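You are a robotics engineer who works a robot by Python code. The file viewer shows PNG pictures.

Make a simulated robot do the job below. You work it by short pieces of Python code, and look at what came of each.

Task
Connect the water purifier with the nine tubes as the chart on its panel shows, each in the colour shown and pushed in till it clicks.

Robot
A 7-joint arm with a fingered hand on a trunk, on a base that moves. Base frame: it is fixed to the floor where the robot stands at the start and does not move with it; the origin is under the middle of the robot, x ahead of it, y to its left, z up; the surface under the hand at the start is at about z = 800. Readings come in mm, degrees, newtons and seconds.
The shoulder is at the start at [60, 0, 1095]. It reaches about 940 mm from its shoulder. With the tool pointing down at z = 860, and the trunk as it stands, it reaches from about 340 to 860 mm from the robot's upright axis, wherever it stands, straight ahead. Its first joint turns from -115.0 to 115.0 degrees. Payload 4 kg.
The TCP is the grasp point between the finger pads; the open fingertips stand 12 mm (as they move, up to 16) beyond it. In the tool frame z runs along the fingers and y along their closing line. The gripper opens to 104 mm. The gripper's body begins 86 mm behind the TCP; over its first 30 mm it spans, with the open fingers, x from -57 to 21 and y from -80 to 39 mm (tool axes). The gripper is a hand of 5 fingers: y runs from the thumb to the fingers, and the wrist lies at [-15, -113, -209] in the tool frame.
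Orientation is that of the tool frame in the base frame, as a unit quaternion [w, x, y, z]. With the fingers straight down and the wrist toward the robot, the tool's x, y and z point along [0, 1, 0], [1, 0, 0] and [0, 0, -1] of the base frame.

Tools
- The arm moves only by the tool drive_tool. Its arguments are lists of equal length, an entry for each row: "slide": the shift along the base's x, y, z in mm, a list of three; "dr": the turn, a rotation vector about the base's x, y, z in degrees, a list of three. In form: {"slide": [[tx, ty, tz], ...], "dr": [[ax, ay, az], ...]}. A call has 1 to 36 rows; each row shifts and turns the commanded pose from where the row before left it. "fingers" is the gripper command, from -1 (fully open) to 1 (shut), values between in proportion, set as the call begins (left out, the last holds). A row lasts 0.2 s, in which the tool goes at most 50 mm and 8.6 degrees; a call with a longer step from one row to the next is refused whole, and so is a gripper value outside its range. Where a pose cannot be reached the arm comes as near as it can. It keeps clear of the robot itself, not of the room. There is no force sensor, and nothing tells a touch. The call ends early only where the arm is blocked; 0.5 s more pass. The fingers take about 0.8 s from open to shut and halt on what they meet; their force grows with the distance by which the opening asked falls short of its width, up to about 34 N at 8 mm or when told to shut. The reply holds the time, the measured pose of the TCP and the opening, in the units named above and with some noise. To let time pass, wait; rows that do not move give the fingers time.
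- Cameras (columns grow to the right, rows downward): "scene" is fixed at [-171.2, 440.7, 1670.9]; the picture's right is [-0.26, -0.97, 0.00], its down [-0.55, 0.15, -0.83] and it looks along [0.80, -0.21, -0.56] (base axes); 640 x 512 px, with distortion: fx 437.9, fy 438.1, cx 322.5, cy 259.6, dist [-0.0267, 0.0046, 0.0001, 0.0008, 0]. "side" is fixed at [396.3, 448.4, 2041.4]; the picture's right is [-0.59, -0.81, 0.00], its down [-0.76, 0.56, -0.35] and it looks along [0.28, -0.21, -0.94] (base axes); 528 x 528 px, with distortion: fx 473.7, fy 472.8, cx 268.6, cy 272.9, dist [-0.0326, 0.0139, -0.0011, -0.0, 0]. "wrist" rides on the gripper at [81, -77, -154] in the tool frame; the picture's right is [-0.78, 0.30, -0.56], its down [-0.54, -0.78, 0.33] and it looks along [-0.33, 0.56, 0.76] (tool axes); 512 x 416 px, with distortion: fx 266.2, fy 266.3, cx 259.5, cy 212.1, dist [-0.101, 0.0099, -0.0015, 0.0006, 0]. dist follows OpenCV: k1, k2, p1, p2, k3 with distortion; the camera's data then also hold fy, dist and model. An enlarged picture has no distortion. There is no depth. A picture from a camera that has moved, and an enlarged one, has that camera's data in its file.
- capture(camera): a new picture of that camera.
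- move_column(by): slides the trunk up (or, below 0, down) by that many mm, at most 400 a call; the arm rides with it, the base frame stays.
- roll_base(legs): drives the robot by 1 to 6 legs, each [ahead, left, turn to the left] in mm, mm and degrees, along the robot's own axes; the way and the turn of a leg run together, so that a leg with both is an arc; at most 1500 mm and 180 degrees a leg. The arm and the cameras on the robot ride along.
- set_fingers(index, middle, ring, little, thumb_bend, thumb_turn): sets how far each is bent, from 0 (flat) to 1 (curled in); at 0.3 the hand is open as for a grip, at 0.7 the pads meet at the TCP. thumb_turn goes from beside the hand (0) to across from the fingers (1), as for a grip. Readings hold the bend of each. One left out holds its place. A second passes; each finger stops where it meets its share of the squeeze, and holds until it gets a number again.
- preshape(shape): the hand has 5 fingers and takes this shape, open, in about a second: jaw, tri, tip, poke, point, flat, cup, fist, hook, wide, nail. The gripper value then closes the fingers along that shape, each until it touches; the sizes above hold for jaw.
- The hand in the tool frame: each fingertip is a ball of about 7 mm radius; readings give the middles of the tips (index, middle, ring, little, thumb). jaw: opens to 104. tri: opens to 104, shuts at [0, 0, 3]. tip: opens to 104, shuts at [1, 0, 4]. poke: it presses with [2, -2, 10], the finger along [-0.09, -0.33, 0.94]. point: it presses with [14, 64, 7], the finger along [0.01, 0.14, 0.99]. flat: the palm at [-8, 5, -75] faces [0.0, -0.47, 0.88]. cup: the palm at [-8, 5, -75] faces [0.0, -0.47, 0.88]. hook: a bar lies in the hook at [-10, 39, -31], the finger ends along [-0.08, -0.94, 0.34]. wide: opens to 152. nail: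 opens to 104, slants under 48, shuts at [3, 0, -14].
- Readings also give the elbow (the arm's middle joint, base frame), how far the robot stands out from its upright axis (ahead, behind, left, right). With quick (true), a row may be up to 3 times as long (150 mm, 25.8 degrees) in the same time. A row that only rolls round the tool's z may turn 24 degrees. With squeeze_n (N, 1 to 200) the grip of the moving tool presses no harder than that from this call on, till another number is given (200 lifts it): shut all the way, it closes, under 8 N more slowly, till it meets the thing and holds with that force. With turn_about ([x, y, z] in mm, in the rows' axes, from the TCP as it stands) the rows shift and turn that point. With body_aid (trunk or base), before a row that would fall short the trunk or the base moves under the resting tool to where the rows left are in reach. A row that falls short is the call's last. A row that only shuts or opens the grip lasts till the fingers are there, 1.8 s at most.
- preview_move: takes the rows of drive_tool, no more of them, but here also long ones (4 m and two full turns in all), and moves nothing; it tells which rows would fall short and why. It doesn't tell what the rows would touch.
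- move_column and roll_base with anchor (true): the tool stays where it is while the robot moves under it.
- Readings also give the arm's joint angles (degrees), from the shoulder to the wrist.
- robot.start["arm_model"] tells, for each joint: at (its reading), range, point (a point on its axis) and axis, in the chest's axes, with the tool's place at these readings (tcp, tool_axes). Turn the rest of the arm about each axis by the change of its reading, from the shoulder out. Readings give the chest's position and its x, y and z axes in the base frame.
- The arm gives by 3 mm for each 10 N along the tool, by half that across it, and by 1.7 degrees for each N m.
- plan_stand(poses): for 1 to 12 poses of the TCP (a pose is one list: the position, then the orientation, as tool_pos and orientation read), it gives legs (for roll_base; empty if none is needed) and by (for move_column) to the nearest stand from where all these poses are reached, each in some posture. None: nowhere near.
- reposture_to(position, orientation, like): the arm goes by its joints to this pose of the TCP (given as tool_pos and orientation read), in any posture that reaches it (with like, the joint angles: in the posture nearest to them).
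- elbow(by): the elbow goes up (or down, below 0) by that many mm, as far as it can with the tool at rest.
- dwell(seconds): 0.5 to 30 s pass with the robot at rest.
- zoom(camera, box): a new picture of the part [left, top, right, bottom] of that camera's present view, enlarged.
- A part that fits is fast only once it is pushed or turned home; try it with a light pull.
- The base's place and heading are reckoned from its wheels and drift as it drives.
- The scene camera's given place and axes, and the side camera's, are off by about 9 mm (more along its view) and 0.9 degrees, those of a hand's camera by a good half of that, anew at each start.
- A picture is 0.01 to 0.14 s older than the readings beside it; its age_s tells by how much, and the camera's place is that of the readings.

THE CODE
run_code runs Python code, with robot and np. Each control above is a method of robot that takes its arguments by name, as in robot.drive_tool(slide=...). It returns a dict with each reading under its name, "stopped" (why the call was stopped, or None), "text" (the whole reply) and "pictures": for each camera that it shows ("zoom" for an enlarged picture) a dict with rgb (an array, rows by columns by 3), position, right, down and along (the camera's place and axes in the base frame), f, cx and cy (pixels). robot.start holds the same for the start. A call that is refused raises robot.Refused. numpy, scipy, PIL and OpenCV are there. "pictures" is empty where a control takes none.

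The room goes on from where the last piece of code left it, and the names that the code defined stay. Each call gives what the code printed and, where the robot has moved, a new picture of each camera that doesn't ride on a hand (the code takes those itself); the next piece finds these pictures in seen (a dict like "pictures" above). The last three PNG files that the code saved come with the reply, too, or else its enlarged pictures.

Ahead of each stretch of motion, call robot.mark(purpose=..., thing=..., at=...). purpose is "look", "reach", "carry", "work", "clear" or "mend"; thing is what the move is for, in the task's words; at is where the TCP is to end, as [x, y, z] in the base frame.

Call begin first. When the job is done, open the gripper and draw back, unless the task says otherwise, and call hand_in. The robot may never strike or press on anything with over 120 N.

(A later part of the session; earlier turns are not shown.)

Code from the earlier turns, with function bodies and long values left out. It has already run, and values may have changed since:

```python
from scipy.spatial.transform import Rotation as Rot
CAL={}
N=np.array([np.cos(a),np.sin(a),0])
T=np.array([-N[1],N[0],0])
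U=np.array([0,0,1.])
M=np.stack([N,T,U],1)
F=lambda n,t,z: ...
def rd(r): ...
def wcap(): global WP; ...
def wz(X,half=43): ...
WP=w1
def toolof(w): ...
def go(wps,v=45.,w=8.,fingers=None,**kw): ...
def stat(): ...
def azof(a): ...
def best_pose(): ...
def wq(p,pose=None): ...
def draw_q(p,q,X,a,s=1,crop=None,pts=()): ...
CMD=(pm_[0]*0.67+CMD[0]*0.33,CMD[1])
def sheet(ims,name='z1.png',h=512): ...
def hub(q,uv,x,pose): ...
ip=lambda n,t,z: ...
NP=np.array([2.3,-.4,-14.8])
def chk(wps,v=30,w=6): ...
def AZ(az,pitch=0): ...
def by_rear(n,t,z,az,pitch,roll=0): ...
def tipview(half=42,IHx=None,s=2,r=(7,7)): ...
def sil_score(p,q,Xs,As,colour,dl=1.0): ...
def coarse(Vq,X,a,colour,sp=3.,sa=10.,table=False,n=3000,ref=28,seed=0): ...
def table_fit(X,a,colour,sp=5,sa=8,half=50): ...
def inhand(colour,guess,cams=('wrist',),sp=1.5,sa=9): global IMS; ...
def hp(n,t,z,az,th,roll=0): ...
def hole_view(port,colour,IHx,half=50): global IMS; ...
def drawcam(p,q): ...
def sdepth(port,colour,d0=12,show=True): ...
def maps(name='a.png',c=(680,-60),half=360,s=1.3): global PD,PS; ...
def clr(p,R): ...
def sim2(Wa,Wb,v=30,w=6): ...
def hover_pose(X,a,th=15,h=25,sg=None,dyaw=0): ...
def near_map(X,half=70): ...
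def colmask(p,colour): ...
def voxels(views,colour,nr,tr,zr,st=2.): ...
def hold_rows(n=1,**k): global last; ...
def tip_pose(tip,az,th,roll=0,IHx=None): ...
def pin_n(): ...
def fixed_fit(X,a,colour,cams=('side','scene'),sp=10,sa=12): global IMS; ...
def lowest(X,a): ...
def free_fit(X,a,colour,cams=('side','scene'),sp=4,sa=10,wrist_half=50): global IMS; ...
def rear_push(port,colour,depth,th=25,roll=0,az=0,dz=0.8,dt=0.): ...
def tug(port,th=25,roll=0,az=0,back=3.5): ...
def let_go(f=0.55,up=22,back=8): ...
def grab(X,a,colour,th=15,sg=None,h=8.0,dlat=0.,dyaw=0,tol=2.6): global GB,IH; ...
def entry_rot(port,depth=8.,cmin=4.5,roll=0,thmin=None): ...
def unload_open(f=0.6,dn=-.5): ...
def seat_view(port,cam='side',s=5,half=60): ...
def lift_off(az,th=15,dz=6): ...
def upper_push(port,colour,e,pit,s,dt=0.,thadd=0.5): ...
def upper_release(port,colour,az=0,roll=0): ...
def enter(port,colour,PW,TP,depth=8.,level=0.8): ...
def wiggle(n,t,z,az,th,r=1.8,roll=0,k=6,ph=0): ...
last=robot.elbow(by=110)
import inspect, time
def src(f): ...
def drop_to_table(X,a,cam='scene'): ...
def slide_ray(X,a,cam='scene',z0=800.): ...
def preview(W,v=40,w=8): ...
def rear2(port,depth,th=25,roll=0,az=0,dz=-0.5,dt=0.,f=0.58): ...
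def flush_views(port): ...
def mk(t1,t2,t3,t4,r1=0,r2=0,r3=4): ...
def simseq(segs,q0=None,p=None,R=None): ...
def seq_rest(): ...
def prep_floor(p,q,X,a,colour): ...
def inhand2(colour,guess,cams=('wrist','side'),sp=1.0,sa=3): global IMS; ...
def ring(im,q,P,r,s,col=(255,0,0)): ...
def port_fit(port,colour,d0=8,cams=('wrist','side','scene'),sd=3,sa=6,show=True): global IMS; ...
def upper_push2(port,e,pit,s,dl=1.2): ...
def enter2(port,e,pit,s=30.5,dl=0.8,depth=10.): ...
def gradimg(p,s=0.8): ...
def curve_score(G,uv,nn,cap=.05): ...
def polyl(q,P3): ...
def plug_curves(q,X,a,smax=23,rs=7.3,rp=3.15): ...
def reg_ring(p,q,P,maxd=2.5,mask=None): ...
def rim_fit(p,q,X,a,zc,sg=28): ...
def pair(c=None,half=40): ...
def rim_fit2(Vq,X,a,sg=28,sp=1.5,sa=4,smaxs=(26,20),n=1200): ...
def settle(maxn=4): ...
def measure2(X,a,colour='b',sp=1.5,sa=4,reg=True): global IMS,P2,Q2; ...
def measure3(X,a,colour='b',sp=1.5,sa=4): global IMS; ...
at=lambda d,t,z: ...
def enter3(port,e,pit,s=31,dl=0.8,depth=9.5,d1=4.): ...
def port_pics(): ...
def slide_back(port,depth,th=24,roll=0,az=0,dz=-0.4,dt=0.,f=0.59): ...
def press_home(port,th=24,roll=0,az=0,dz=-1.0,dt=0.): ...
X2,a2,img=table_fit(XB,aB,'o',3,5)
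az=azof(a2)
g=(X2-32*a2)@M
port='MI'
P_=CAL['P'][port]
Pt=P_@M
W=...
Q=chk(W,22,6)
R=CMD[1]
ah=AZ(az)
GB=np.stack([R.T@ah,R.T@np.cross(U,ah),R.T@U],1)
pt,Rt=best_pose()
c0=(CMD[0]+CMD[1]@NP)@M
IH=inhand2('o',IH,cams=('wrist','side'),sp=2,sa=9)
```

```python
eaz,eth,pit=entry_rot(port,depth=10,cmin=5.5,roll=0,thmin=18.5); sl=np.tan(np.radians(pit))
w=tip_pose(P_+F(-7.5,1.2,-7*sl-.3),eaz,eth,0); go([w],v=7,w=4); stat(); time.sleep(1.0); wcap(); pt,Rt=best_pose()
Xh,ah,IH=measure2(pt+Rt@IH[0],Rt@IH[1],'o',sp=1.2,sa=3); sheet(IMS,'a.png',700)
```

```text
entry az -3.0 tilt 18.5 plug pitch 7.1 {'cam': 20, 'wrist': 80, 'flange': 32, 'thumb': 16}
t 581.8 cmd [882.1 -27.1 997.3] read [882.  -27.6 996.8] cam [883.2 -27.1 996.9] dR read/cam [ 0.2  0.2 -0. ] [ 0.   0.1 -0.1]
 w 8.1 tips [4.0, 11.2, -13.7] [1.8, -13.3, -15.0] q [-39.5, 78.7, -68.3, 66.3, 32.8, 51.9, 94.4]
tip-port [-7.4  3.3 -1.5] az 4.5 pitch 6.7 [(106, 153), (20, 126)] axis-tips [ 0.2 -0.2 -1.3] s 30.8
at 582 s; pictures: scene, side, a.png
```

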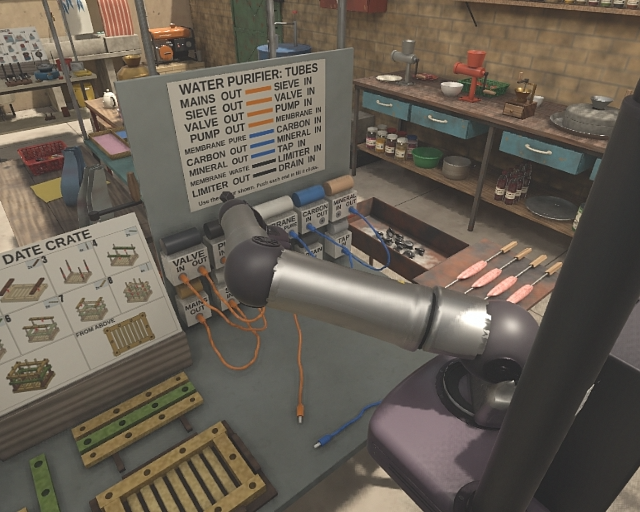

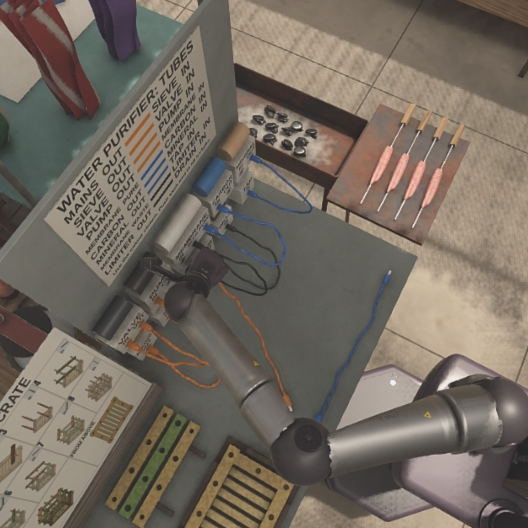

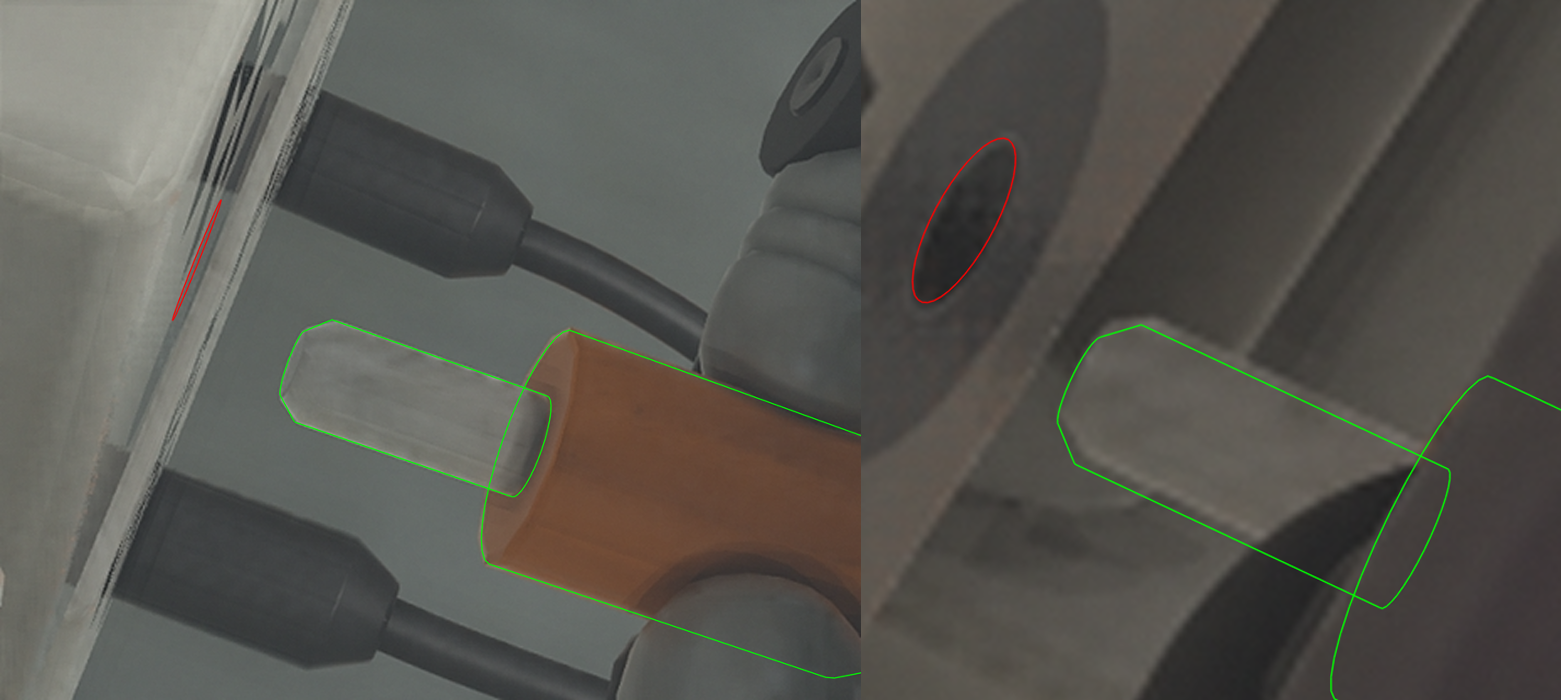

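```python
def correct(e,target,daz=0.,dth=0.,v=4):
    """move the tip from port+e to port+target, turning the hand about the tip"""
    tip=CMD[0]+CMD[1]@IH[0]; Rn=Rot.from_rotvec(np.radians(daz)*U).as_matrix()@Rot.from_rotvec(-np.radians(dth)*T).as_matrix()@CMD[1]
    go([(tip+F(*(np.array(target)-e))-Rn@IH[0],Rn)],v=v,w=3); stat()
correct(np.array([-7.2,2.7,-1.8]),[-4.2,0,-0.5],daz=-5.5); time.sleep(1.0); wcap(); pt,Rt=best_pose()
Xh,ah,IH=measure2(pt+Rt@IH[0],Rt@IH[1],'o',sp=1.2,sa=3); sheet(IMS,'a.png',700)
```

```text
t 582.6 cmd [884.9 -27.  998.6] read [885.5 -28.  999.3] cam [884.4 -27.  999.2] dR read/cam [ 0.3 -0.2  0.1] [ 0.2 -0.1  0.1]
 w 8.1 tips [4.0, 11.2, -13.7] [1.8, -13.3, -15.0] q [-38.3, 80.1, -69.6, 62.1, 32.4, 57.7, 100.0]
tip-port [-4.5  0.1  1.4] az -1.6 pitch 7.9 [(107, 153), (28, 126)] axis-tips [ 0.1 -0.2 -1.1] s 31.1
at 583 s; pictures: scene, side, a.png
```

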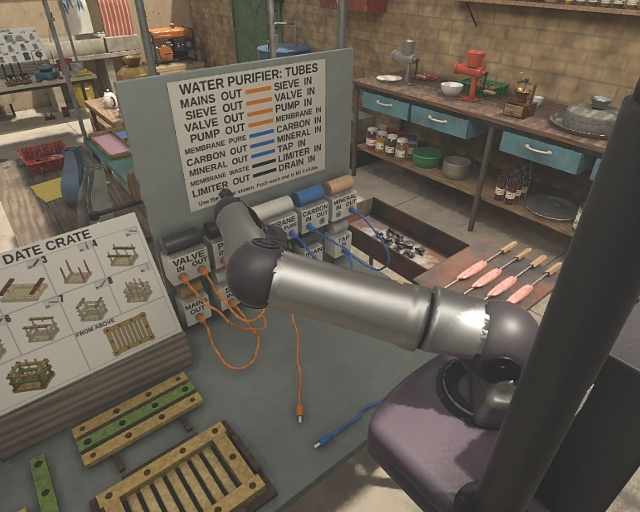

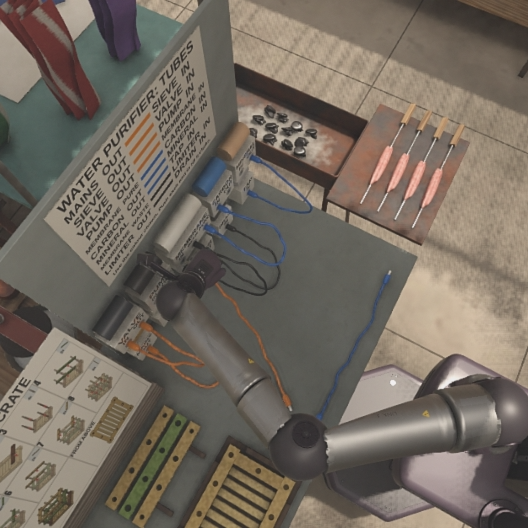

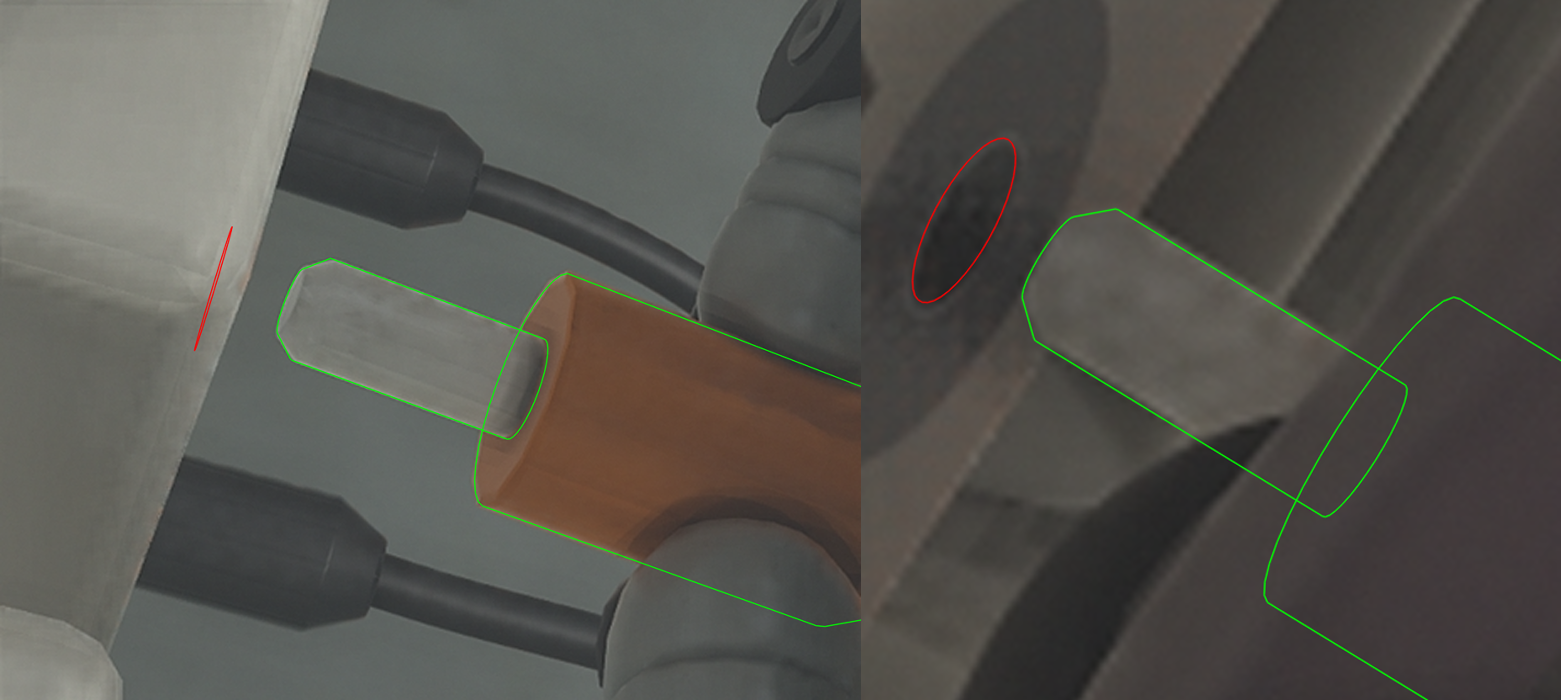

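```python
robot.mark(purpose='work',thing='orange tube into MEMBRANE IN',at=list(map(float,CMD[0]+N*15)))
ok=enter3(port,np.array([-4.4,0.0,1.0]),7.8,dl=0.6,depth=10.8)
sheet(port_pics(),'a.png',650)
```

```text
stage 1 pinch [ 891.2  -25.4 1014.5] extra lag [-0.3 -1.2 -1. ]
t 584.1 cmd [893.3 -26.8 998.1] read [893.7 -26.5 999.2] cam [ 893.6  -25.7 1000.3] dR read/cam [ 0.3 -0.2  0.1] [ 0.3 -0.1  0.1]
 w 8.1 tips [2.4, 10.5, -13.1] [1.5, -12.8, -16.2] q [-36.9, 80.7, -69.6, 59.2, 32.2, 58.9, 100.7]
cam clr 11.5
stage 2 pinch [ 895.7  -26.3 1015.6] extra lag [2.  0.1 0.8]
t 585.5 cmd [ 900.1  -26.4 1001. ] read [ 897.5  -27.2 1000.4] cam [ 898.7  -26.8 1001.3] dR read/cam [ 0.2 -0.  -0. ] [ 0.3  0.1 -0.1]
 w 7.1 tips [3.0, 10.0, -12.5] [1.5, -12.3, -15.5] q [-35.8, 80.9, -69.6, 57.2, 32.0, 60.1, 101.1]
at 585 s; pictures: scene, side, a.png
```

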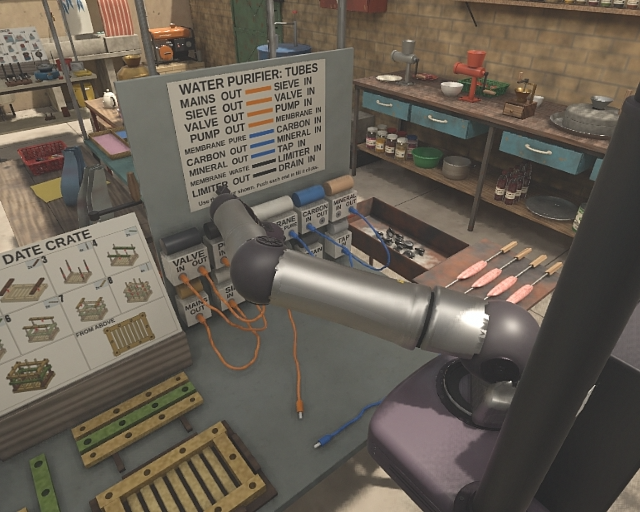

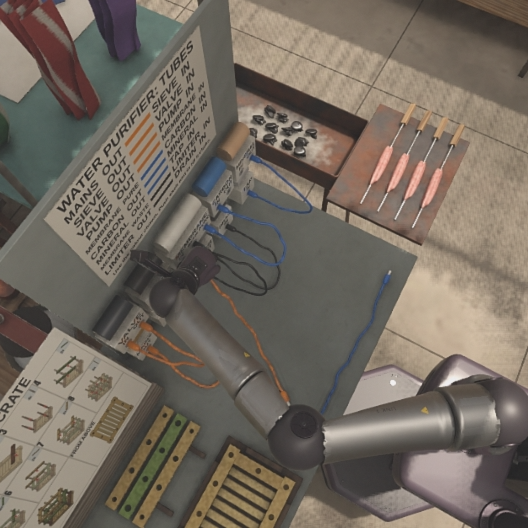

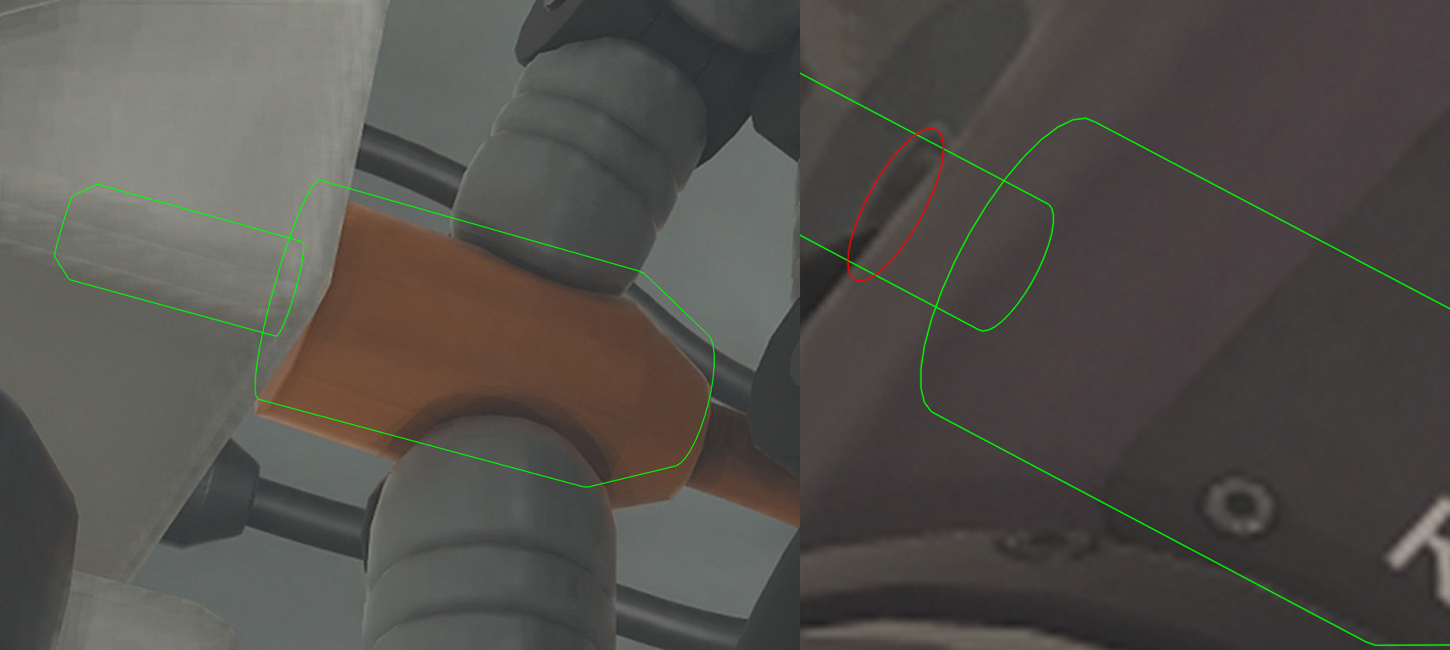

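```python
slide_back(port,8.6,roll=-2,az=-2,dt=0.2,f=0.6)
p=wz(P_-28*N,55); i0=draw_q(p,wq(p,best_pose()),P_+8*N,N)
ims=press_home(port,roll=-2,az=-2,dz=-1.1,dt=0.1)
sheet([i0]+ims[:2],'a.png',500)
```

```text
t 588.0 cmd [ 883.9  -28.1 1000.5] read [ 883.3  -29.  1002.1] cam [ 884.8  -28.6 1002.1] dR read/cam [ 0.3 -0.2  0.1] [ 0.5 -0.1  0.2]
 w 21.7 tips [3.1, 18.2, -15.1] [2.4, -18.4, -14.7] q [-43.0, 80.1, -70.5, 71.4, 35.1, 44.7, 95.6]
[ 880.1  -27.9 1016.5]
t 589.7 cmd [ 883.9  -28.1 1000.5] read [ 880.9  -28.3 1000.8] cam [883.3 -28.4 999.9] dR read/cam [ 0.4 -0.1  0.1] [ 0.4  0.1 -0. ]
 w 1.7 tips [4.2, 5.8, -13.3] [1.6, -9.5, -16.5] q [-43.1, 80.2, -70.4, 71.6, 35.1, 44.7, 95.5]
t 590.9 cmd [895.4 -28.2 999.8] read [888.6 -29.  998.8] cam [ 890.8  -28.9 1000.2] dR read/cam [ 0.4  0.  -0. ] [ 0.3  0.1 -0.1]
 w 0.0 tips [4.2, 5.8, -13.3] [2.7, -9.6, -14.9] q [-41.7, 80.9, -70.4, 69.0, 34.8, 45.9, 96.2]
pinch [ 885.8  -28.  1013.9]
at 591 s; pictures: scene, side, a.png
```

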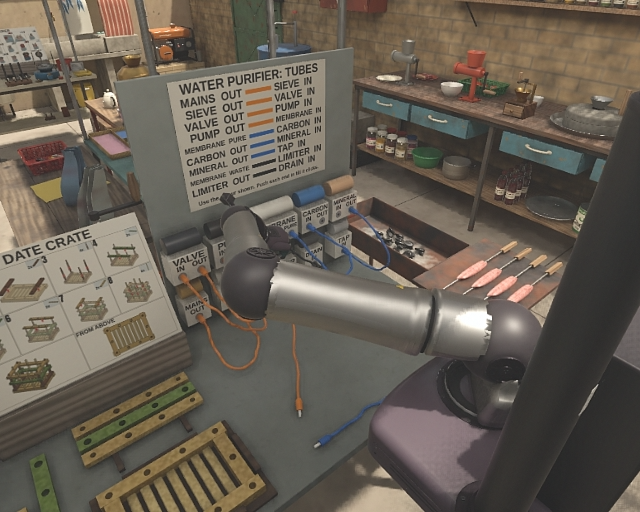

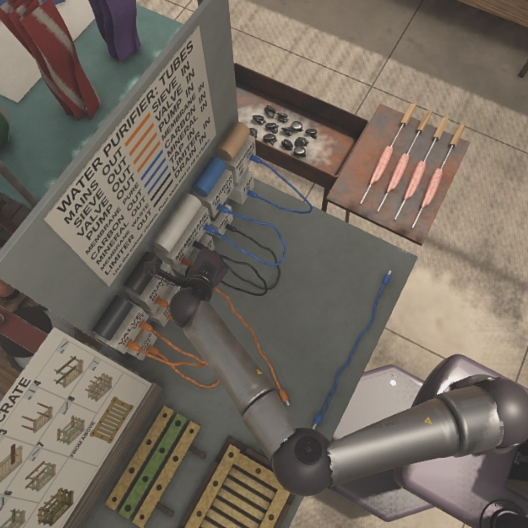

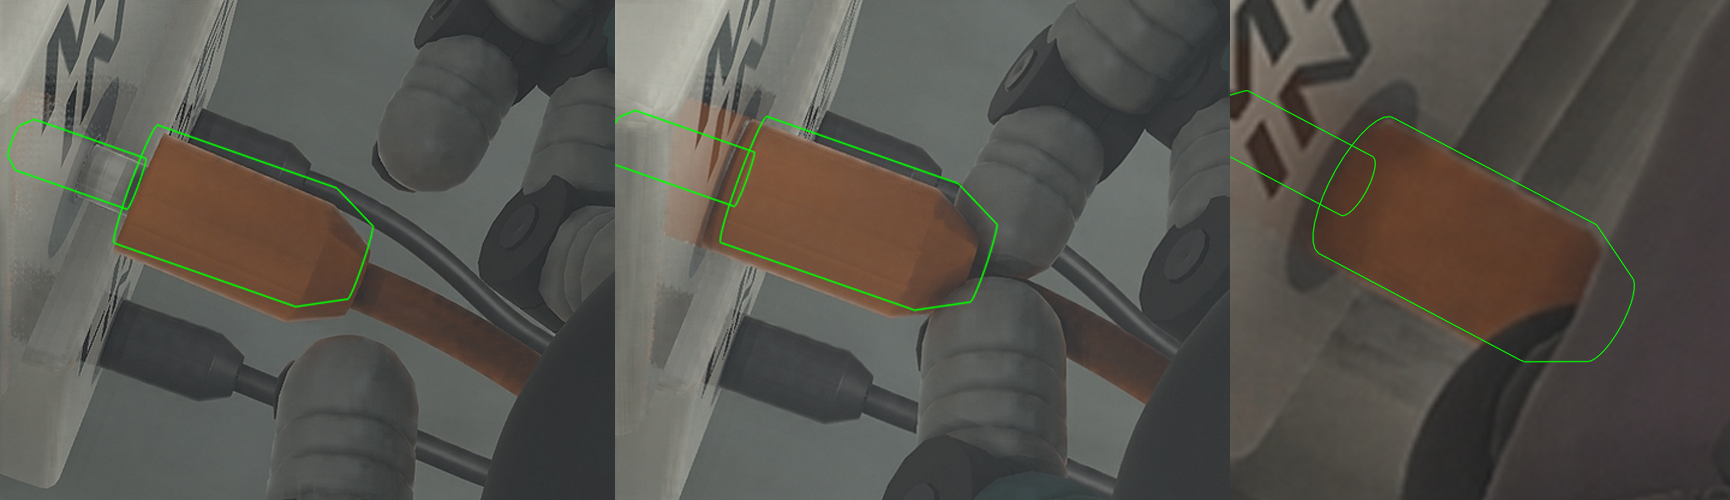

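```python
tug(port); wcap(); ims=flush_views(port)[:2]
maps(); sheet(ims,'z1.png',400)
```

```text
t 592.4 cmd [885.2 -28.2 999.8] read [888.5 -28.7 999.6] cam [ 888.1  -28.  1000.1] dR read/cam [ 0.3 -0.1  0.1] [ 0.4 -0.1  0.1]
 w 0.0 tips [4.2, 5.8, -13.3] [2.7, -9.6, -14.9] q [-42.6, 80.3, -70.3, 70.6, 34.8, 45.0, 95.9]
pulled [-1.4  0.6  0.4]
at 592 s; pictures: scene, side, a.png, z1.png
```

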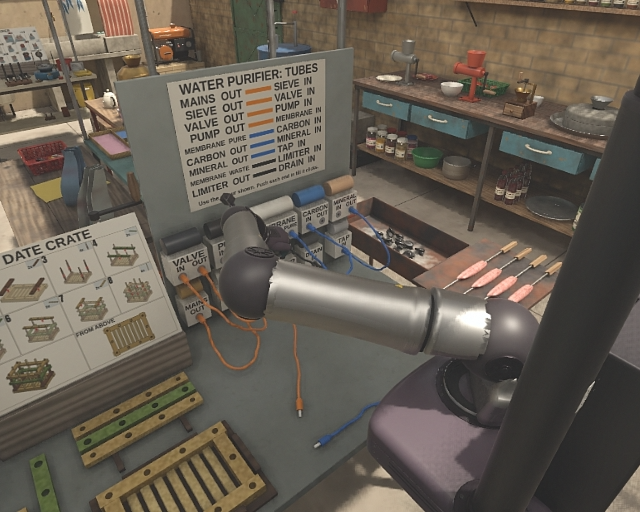

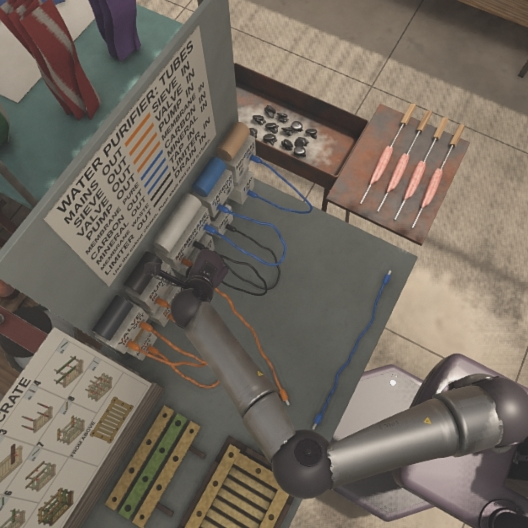

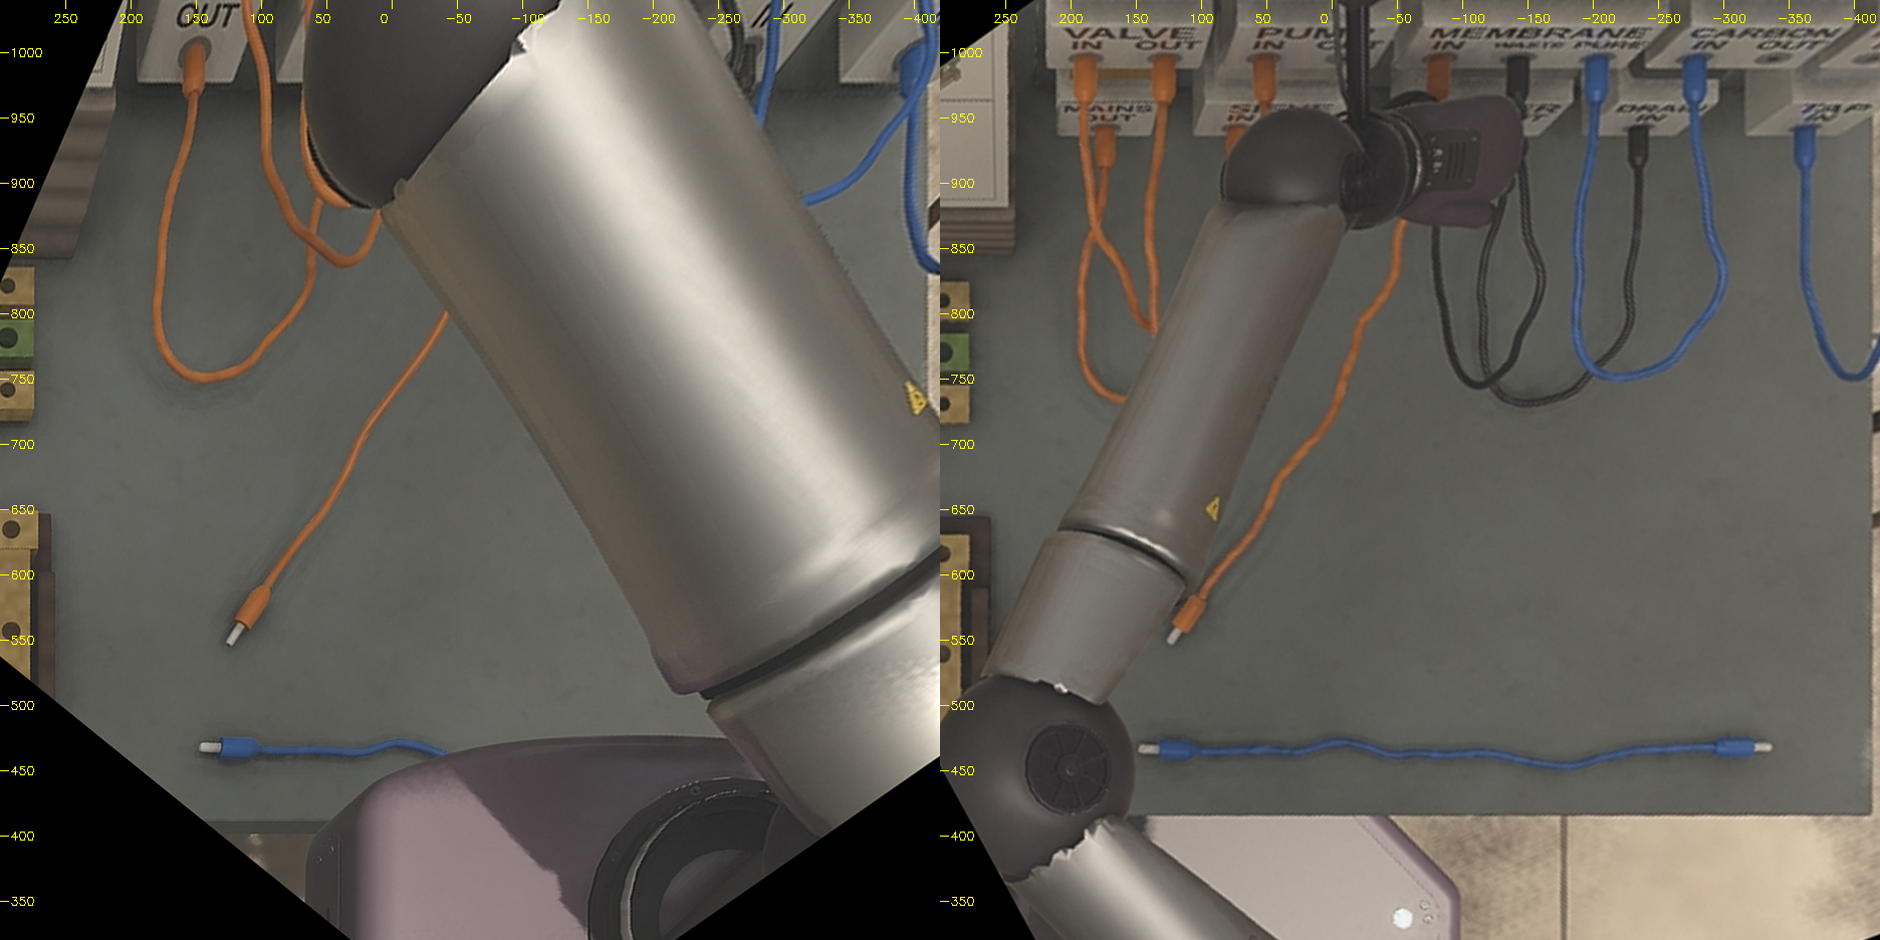

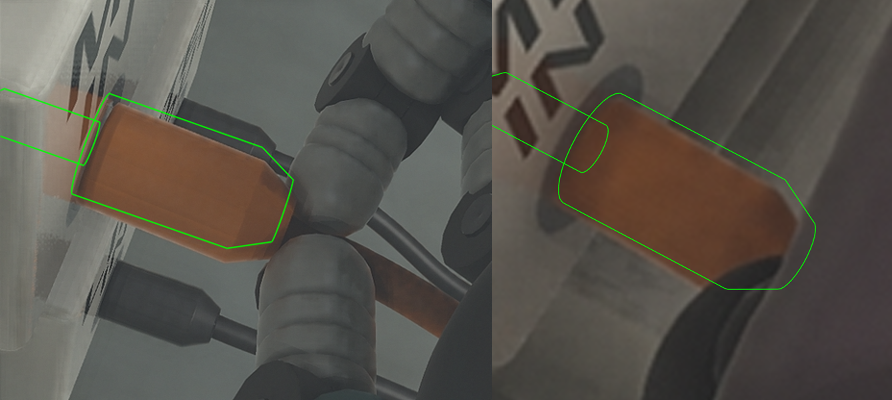

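```python
X=F(547,124,804); a=AZ(146)*np.cos(np.radians(12))-U*np.sin(np.radians(12))
XB,aB=free_fit(X,a,'o',cams=('scene','side'),sp=3,sa=8); ims=list(IMS)
c=pin_n(); g=(XB-32*aB)@M; az=azof(aB)
W=[hp(c[0]-9,c[1],c[2]+26,-2,24,-2),hp(832,-20,1064,14,23),hp(745,10,1064,48,20),hp(650,55,1005,92,16),hp(g[0]+10,g[1]-8,900,az-12,11),hover_pose(XB,aB,8,42,32)]
Q=chk(W,40,7.5); print(Q[::2]); r=preview(W+[hover_pose(XB,aB,7,10,32)],40,7.5)
PtO=CAL['P']['PO']@M
Wb=[hover_pose(XB,aB,7,10,32),hp(g[0]+14,g[1]-6,850,az-6,12),hp(630,88,925,114,20),hp(690,66,1008,80,26),hp(768,46,1044,42,29,2),hp(833,37,1031,13,27,3),hp(868,PtO[1],1014,0,22,3)]
print(sim2(W,Wb)[-28::3].round())
sheet(ims,'a.png',420)
```

```text
plug [547.2 124.7 803.2] az 146.4 pitch -16.7 lowest 800.5 axis z at grip 812.1 [(56, 60), (53, 55)] score 68
clearance {'cam': 58, 'wrist': 116, 'flange': 63, 'thumb': 41} end q [ 23.  65.  22. 116. -72. -19.   3.] min|J6| 2.0 margin [64. 45. 76. 25. 92. 69. 77.] maxstep 12.0
[[-43.5  78.7 -71.3  71.7  34.   46.1  95.2]
 [-47.7  65.7 -65.9  87.7  34.5  31.3  75.9]
 [-46.6  52.2 -55.9 100.6  32.9  15.3  57.1]
 [-37.5  38.3 -40.7 110.5  26.5   2.6  41.2]
 [-19.1  28.7 -19.3 117.7  14.5  -5.4  31.3]
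 [  2.4  27.1   2.7 123.1  -3.5 -11.1  28.9]
 [ 16.9  30.8  16.3 126.1 -21.4 -15.   27.6]
 [ 24.8  36.4  23.2 127.2 -36.5 -17.   24. ]
 [ 27.5  43.1  25.4 126.9 -48.9 -18.4  18.5]
 [ 27.6  51.5  25.7 124.3 -60.8 -18.   13. ]
 [ 24.4  62.1  22.9 118.6 -70.2 -18.3   5.6]]
23 every row is in reach
fingertips at the last pose, as now bent (base frame): [[472.0, 346.0, 810.0], [489.0, 337.0, 855.0], [506.0, 332.0, 858.0], [518.0, 328.0, 862.0], [472.0, 330.0, 811.0]]
[[ 21.  67.  20. 115. -69. -20.   1.]
 [ 29.  63.  26. 116. -78. -16.  18.]
 [ 31.  56.  28. 119. -64. -16.  24.]
 [ 29.  47.  27. 122. -47. -19.  29.]
 [ 23.  39.  22. 123. -28. -20.  34.]
 [  8.  34.  10. 121.  -4. -18.  35.]
 [-14.  34. -10. 115.  24. -13.  34.]
 [-45.  48. -45. 106.  51.   3.  39.]
 [-55.  72. -69.  91.  52.  30.  69.]
 [-49.  83. -76.  71.  46.  52.  91.]]
at 592 s; pictures: scene, side, a.png
```

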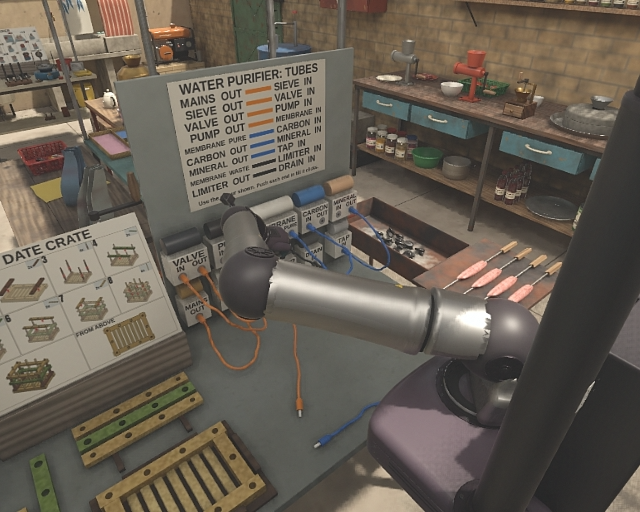

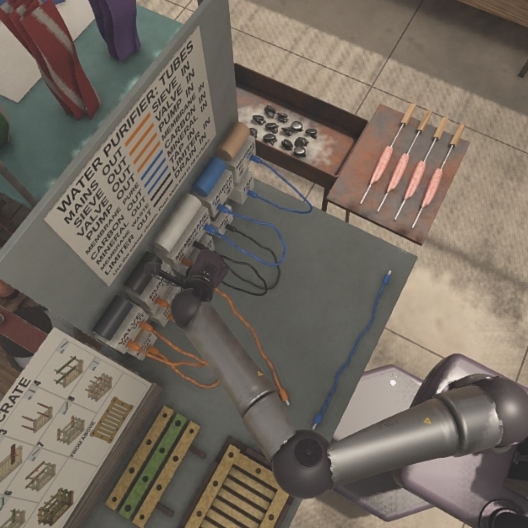

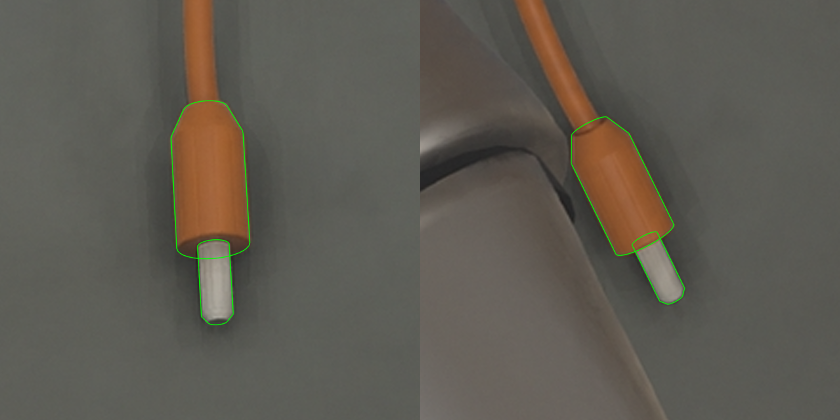

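```python
robot.mark(purpose='clear',thing='orange tube at MEMBRANE IN',at=list(map(float,W[0][0])))
w0=let_go(f=0.57,up=26,back=9)
robot.mark(purpose='reach',thing='orange tube (PUMP OUT to MEMBRANE IN), free plug',at=list(map(float,hover_pose(XB,aB,7,11,32)[0])))
go([w0]+W[1:],v=38,w=7); stat(); wcap()
X2,a2=free_fit(XB,aB,'o',cams=('wrist','side','scene'),sp=3,sa=6)
sheet(IMS+seat_view('MI')[1:],'a.png',450)
print(sdepth('MI','o',14.5)[0])
```

```text
t 598.9 cmd [573.2 107.9 827. ] read [572.7 106.5 830.5] cam [574.6 106.6 829.8] dR read/cam [-0.   0.5 -0. ] [-0.   0.3 -0.1]
 w 23.5 tips [2.7, 18.6, -13.1] [2.3, -19.2, -14.3] q [28.9, 67.0, 27.8, 116.6, -71.2, -12.8, -1.0]
plug [549.  121.1 803. ] az 146.6 pitch -17.4 lowest 800.4 axis z at grip 812.3 [(112, 134), (40, 55), (54, 60)] score 94
  side depth (array([15. ,  0.5,  0. ]), -0.1, [(39, 41)])
15.021254842182863
at 599 s; pictures: scene, side, a.png
```

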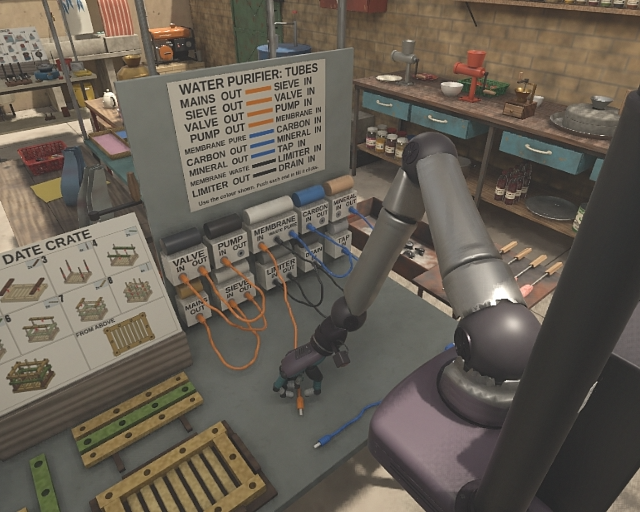

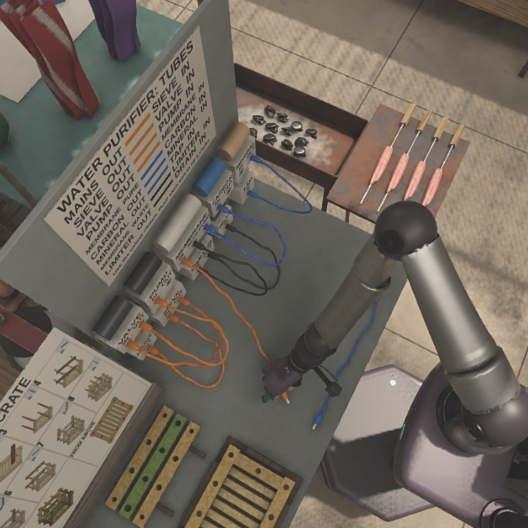

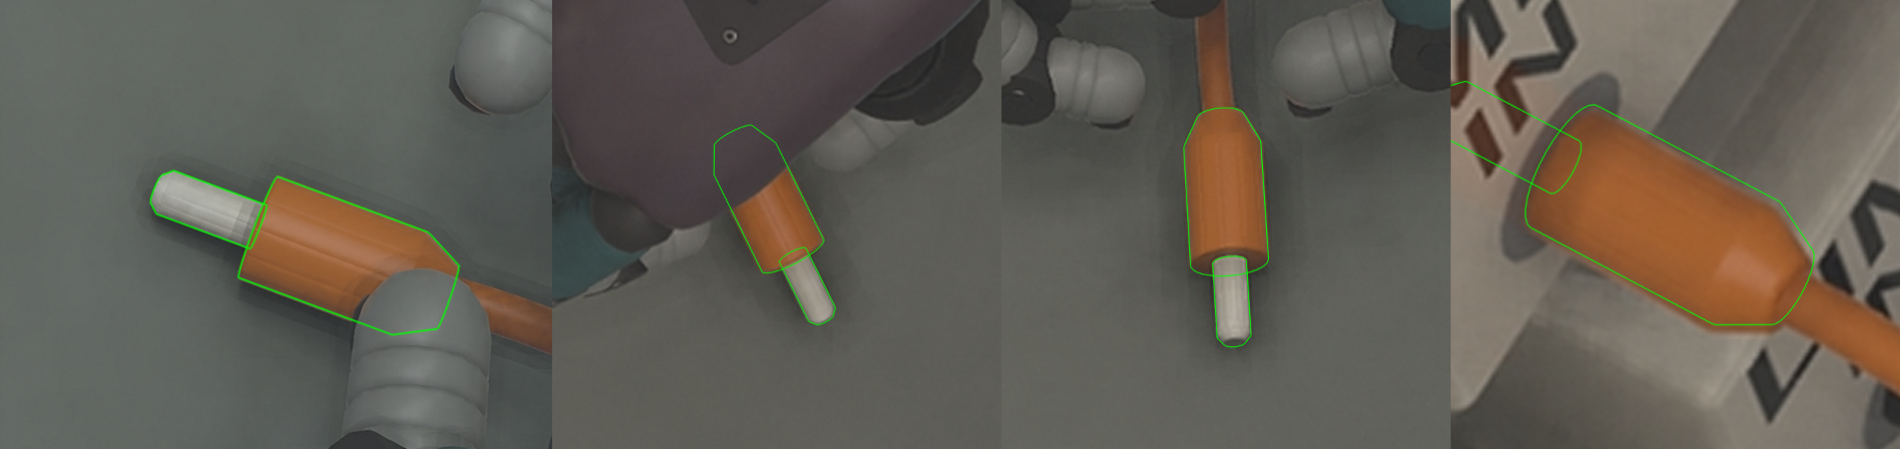

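```python
def descend(X,a,colour,th,h,sg=32):
    w1=hover_pose(X,a,th,h,sg); off=(best_pose()[0]-CMD[0])*[1,1,0]*0.8; w1=(w1[0]-off,w1[1]); hz=(CMD[0]-w1[0])[2]
    go([(w1[0]+U*min(11,hz*.6),w1[1]),w1],v=8,w=4); stat(); wcap()
    X2,a2=free_fit(X,a,colour,cams=('wrist','side','scene'),sp=1.2,sa=2.5)
    pc,Rc=toolof(WP); pr,Rr=rd(last); pt=(pc+pr)/2; Rt=best_pose()[1]; ah=AZ(azof(a2)); Bm=np.stack([a2,np.cross(U,ah),np.cross(a2,np.cross(U,ah))],1); ft=np.array(last['fingertips'])
    i_,t_=(pt+Rt@ft[0]-X2)@Bm,(pt+Rt@ft[4]-X2)@Bm; print('index',i_,'thumb',t_,'NP',(pt+Rt@NP-X2)@Bm,pin_n()); return X2,a2
X2,a2=descend(X2,a2,'o',6,11.8)
sheet(IMS,'a.png',450)
```

```text
t 600.5 cmd [575.  105.  796.8] read [576.5 103.1 799.2] cam [578.1 105.  799.1] dR read/cam [ 0.   0.2 -0.1] [ 0.   0.2 -0.2]
 w 23.5 tips [2.7, 18.6, -13.1] [2.3, -19.2, -14.3] q [23.1, 69.9, 21.3, 114.2, -63.3, -19.1, -8.4]
plug [549.1 121.1 802. ] az 146.3 pitch -17.2 lowest 799.4 axis z at grip 811.1 [(143, 143), (38, 55), (54, 60)] score 93
index [-33.3 -20.    0.7] thumb [-34.3  17.7   1.6] NP [-34.4  -1.1   2.1] [576.5 104.1 814.1]
at 600 s; pictures: scene, side, a.png
```

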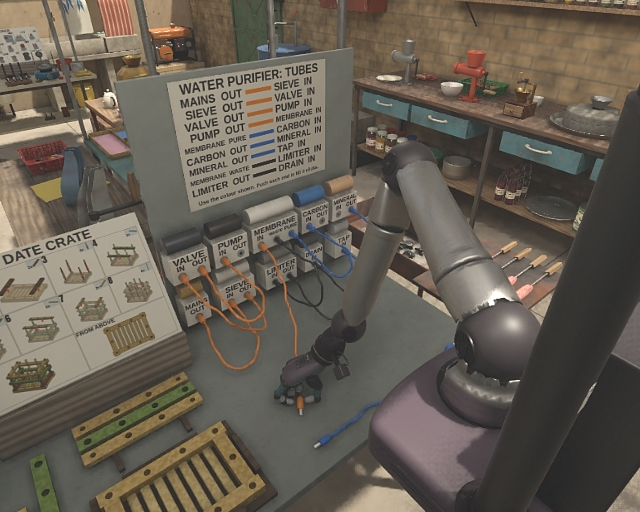

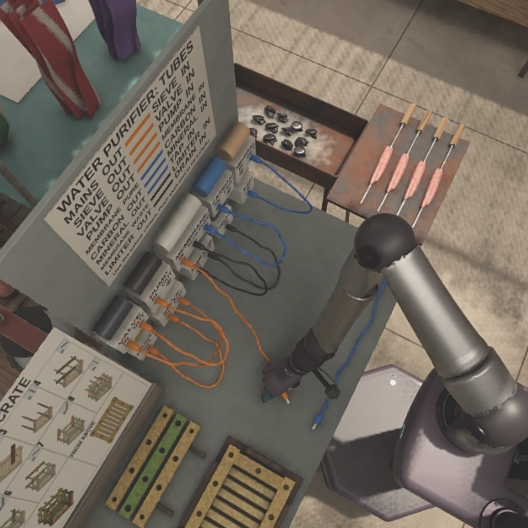

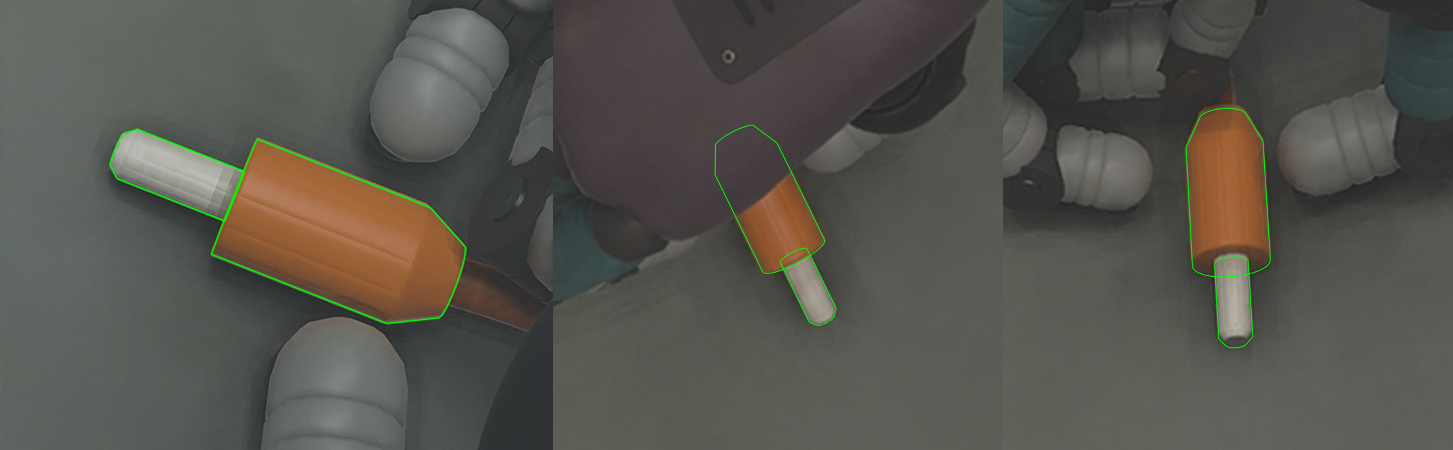

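```python
def shut(X,a,colour):
    global GB,IH
    hold_rows(fingers=1.0,squeeze_n=5); stat(); wcap(); R=CMD[1]; ah=AZ(azof(a)); GB=np.stack([R.T@ah,R.T@np.cross(U,ah),R.T@U],1); pt,Rt=best_pose()
    IH=inhand(colour,(Rt.T@(X-pt),Rt.T@a),cams=('wrist','side','scene'),sp=1.2,sa=4)
shut(X2,a2,'o'); az=azof(a2); g=pin_n()
port='PO'; P_=CAL['P'][port]; Pt=P_@M
W=[hp(g[0]+14,g[1]-6,850,az-6,12),hp(630,86,925,114,20),hp(688,62,1010,80,26),hp(768,43,1046,42,29,2),hp(833,36,1032,13,27,2),hp(868,Pt[1],1014,0,23,1)]
Q=chk(W,21,5.5); print(Q[::4].round())
sheet(IMS,'a.png',450)
```

```text
t 602.0 cmd [575.  105.  796.8] read [576.1 104.  798.5] cam [576.  105.1 797.1] dR read/cam [ 0.   0.2 -0.1] [ 0.1  0.3 -0.3]
 w 9.7 tips [4.0, 11.4, -12.2] [3.0, -13.8, -14.9] q [23.0, 70.0, 21.1, 114.3, -63.1, -19.3, -8.7]
tip [548.3 119.8 801.3] az 150.1 pitch -20.0 | tool tip [31.5 -2.6 -0.4] theta 26.2 psi -3.4 cam lead 9.8 [(129, 143), (38, 55), (51, 60)] score 84
   index [-30.6 -12.2  -1.8] thumb [-31.2  13.    0.7] middle [-60.1   3.3  29.9]
clearance {'cam': 64, 'wrist': 119, 'flange': 72, 'thumb': 52} end q [-50.  85. -79.  71.  48.  53.  91.] min|J6| 1.0 margin [56. 51. 68. 29. 86. 62. 81.] maxstep 14.0
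[[ 26.  70.  24. 114. -66. -17.  -5.]
 [ 37.  63.  34. 117. -67. -10.  14.]
 [ 34.  51.  32. 121. -47. -16.  21.]
 [ 26.  39.  26. 123. -25. -18.  29.]
 [  6.  33.   9. 120.   5. -17.  31.]
 [-27.  37. -24. 111.  43.  -8.  28.]
 [-56.  69. -68.  95.  57.  25.  60.]
 [-50.  85. -79.  71.  48.  53.  91.]]
at 602 s; pictures: scene, side, a.png
```

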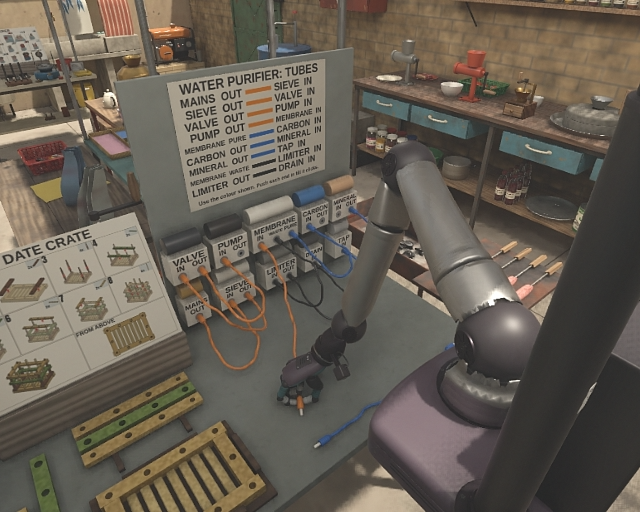

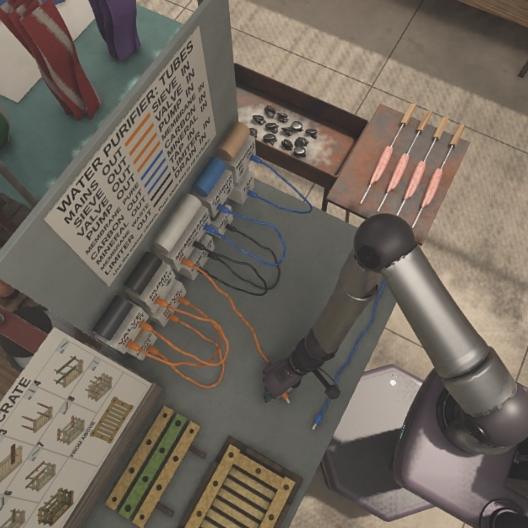

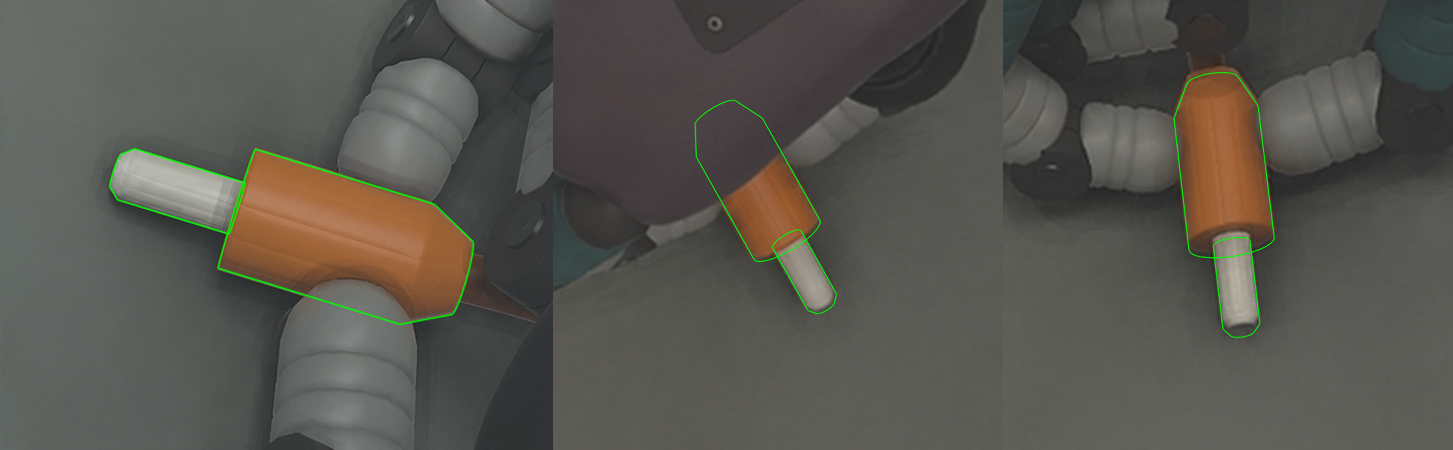

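```python
robot.mark(purpose='carry',thing='orange tube to PUMP OUT',at=list(map(float,W[-1][0])))
lift_off(az,6)
go(W,v=20,w=5.2,fingers=1.0,squeeze_n=20); stat(); time.sleep(1.0); wcap()
IH=inhand2('o',IH,cams=('wrist','side'),sp=2,sa=9)
sheet(IMS+[WP['rgb']],'a.png',500)
```

```text
t 609.7 cmd [871.7  34.6 999.5] read [ 870.    34.2 1000. ] cam [ 871.6   33.3 1001.1] dR read/cam [-0.1 -0.3  0.4] [ 0.  -0.2  0.1]
 w 6.7 tips [5.4, 10.4, -12.3] [2.1, -13.3, -15.0] q [-50.3, 84.4, -78.1, 72.7, 47.7, 51.1, 90.8]
tip [ 900.    38.4 1016.1] az 6.5 pitch 3.7 | tool tip [32.8 -4.6 -3.2] theta 19.5 psi -6.3 [(120, 143), (23, 60)] score 38
   index [-30.3 -11.7  -0.9] thumb [-31.7  12.3   1.2]
at 610 s; pictures: scene, side, a.png
```

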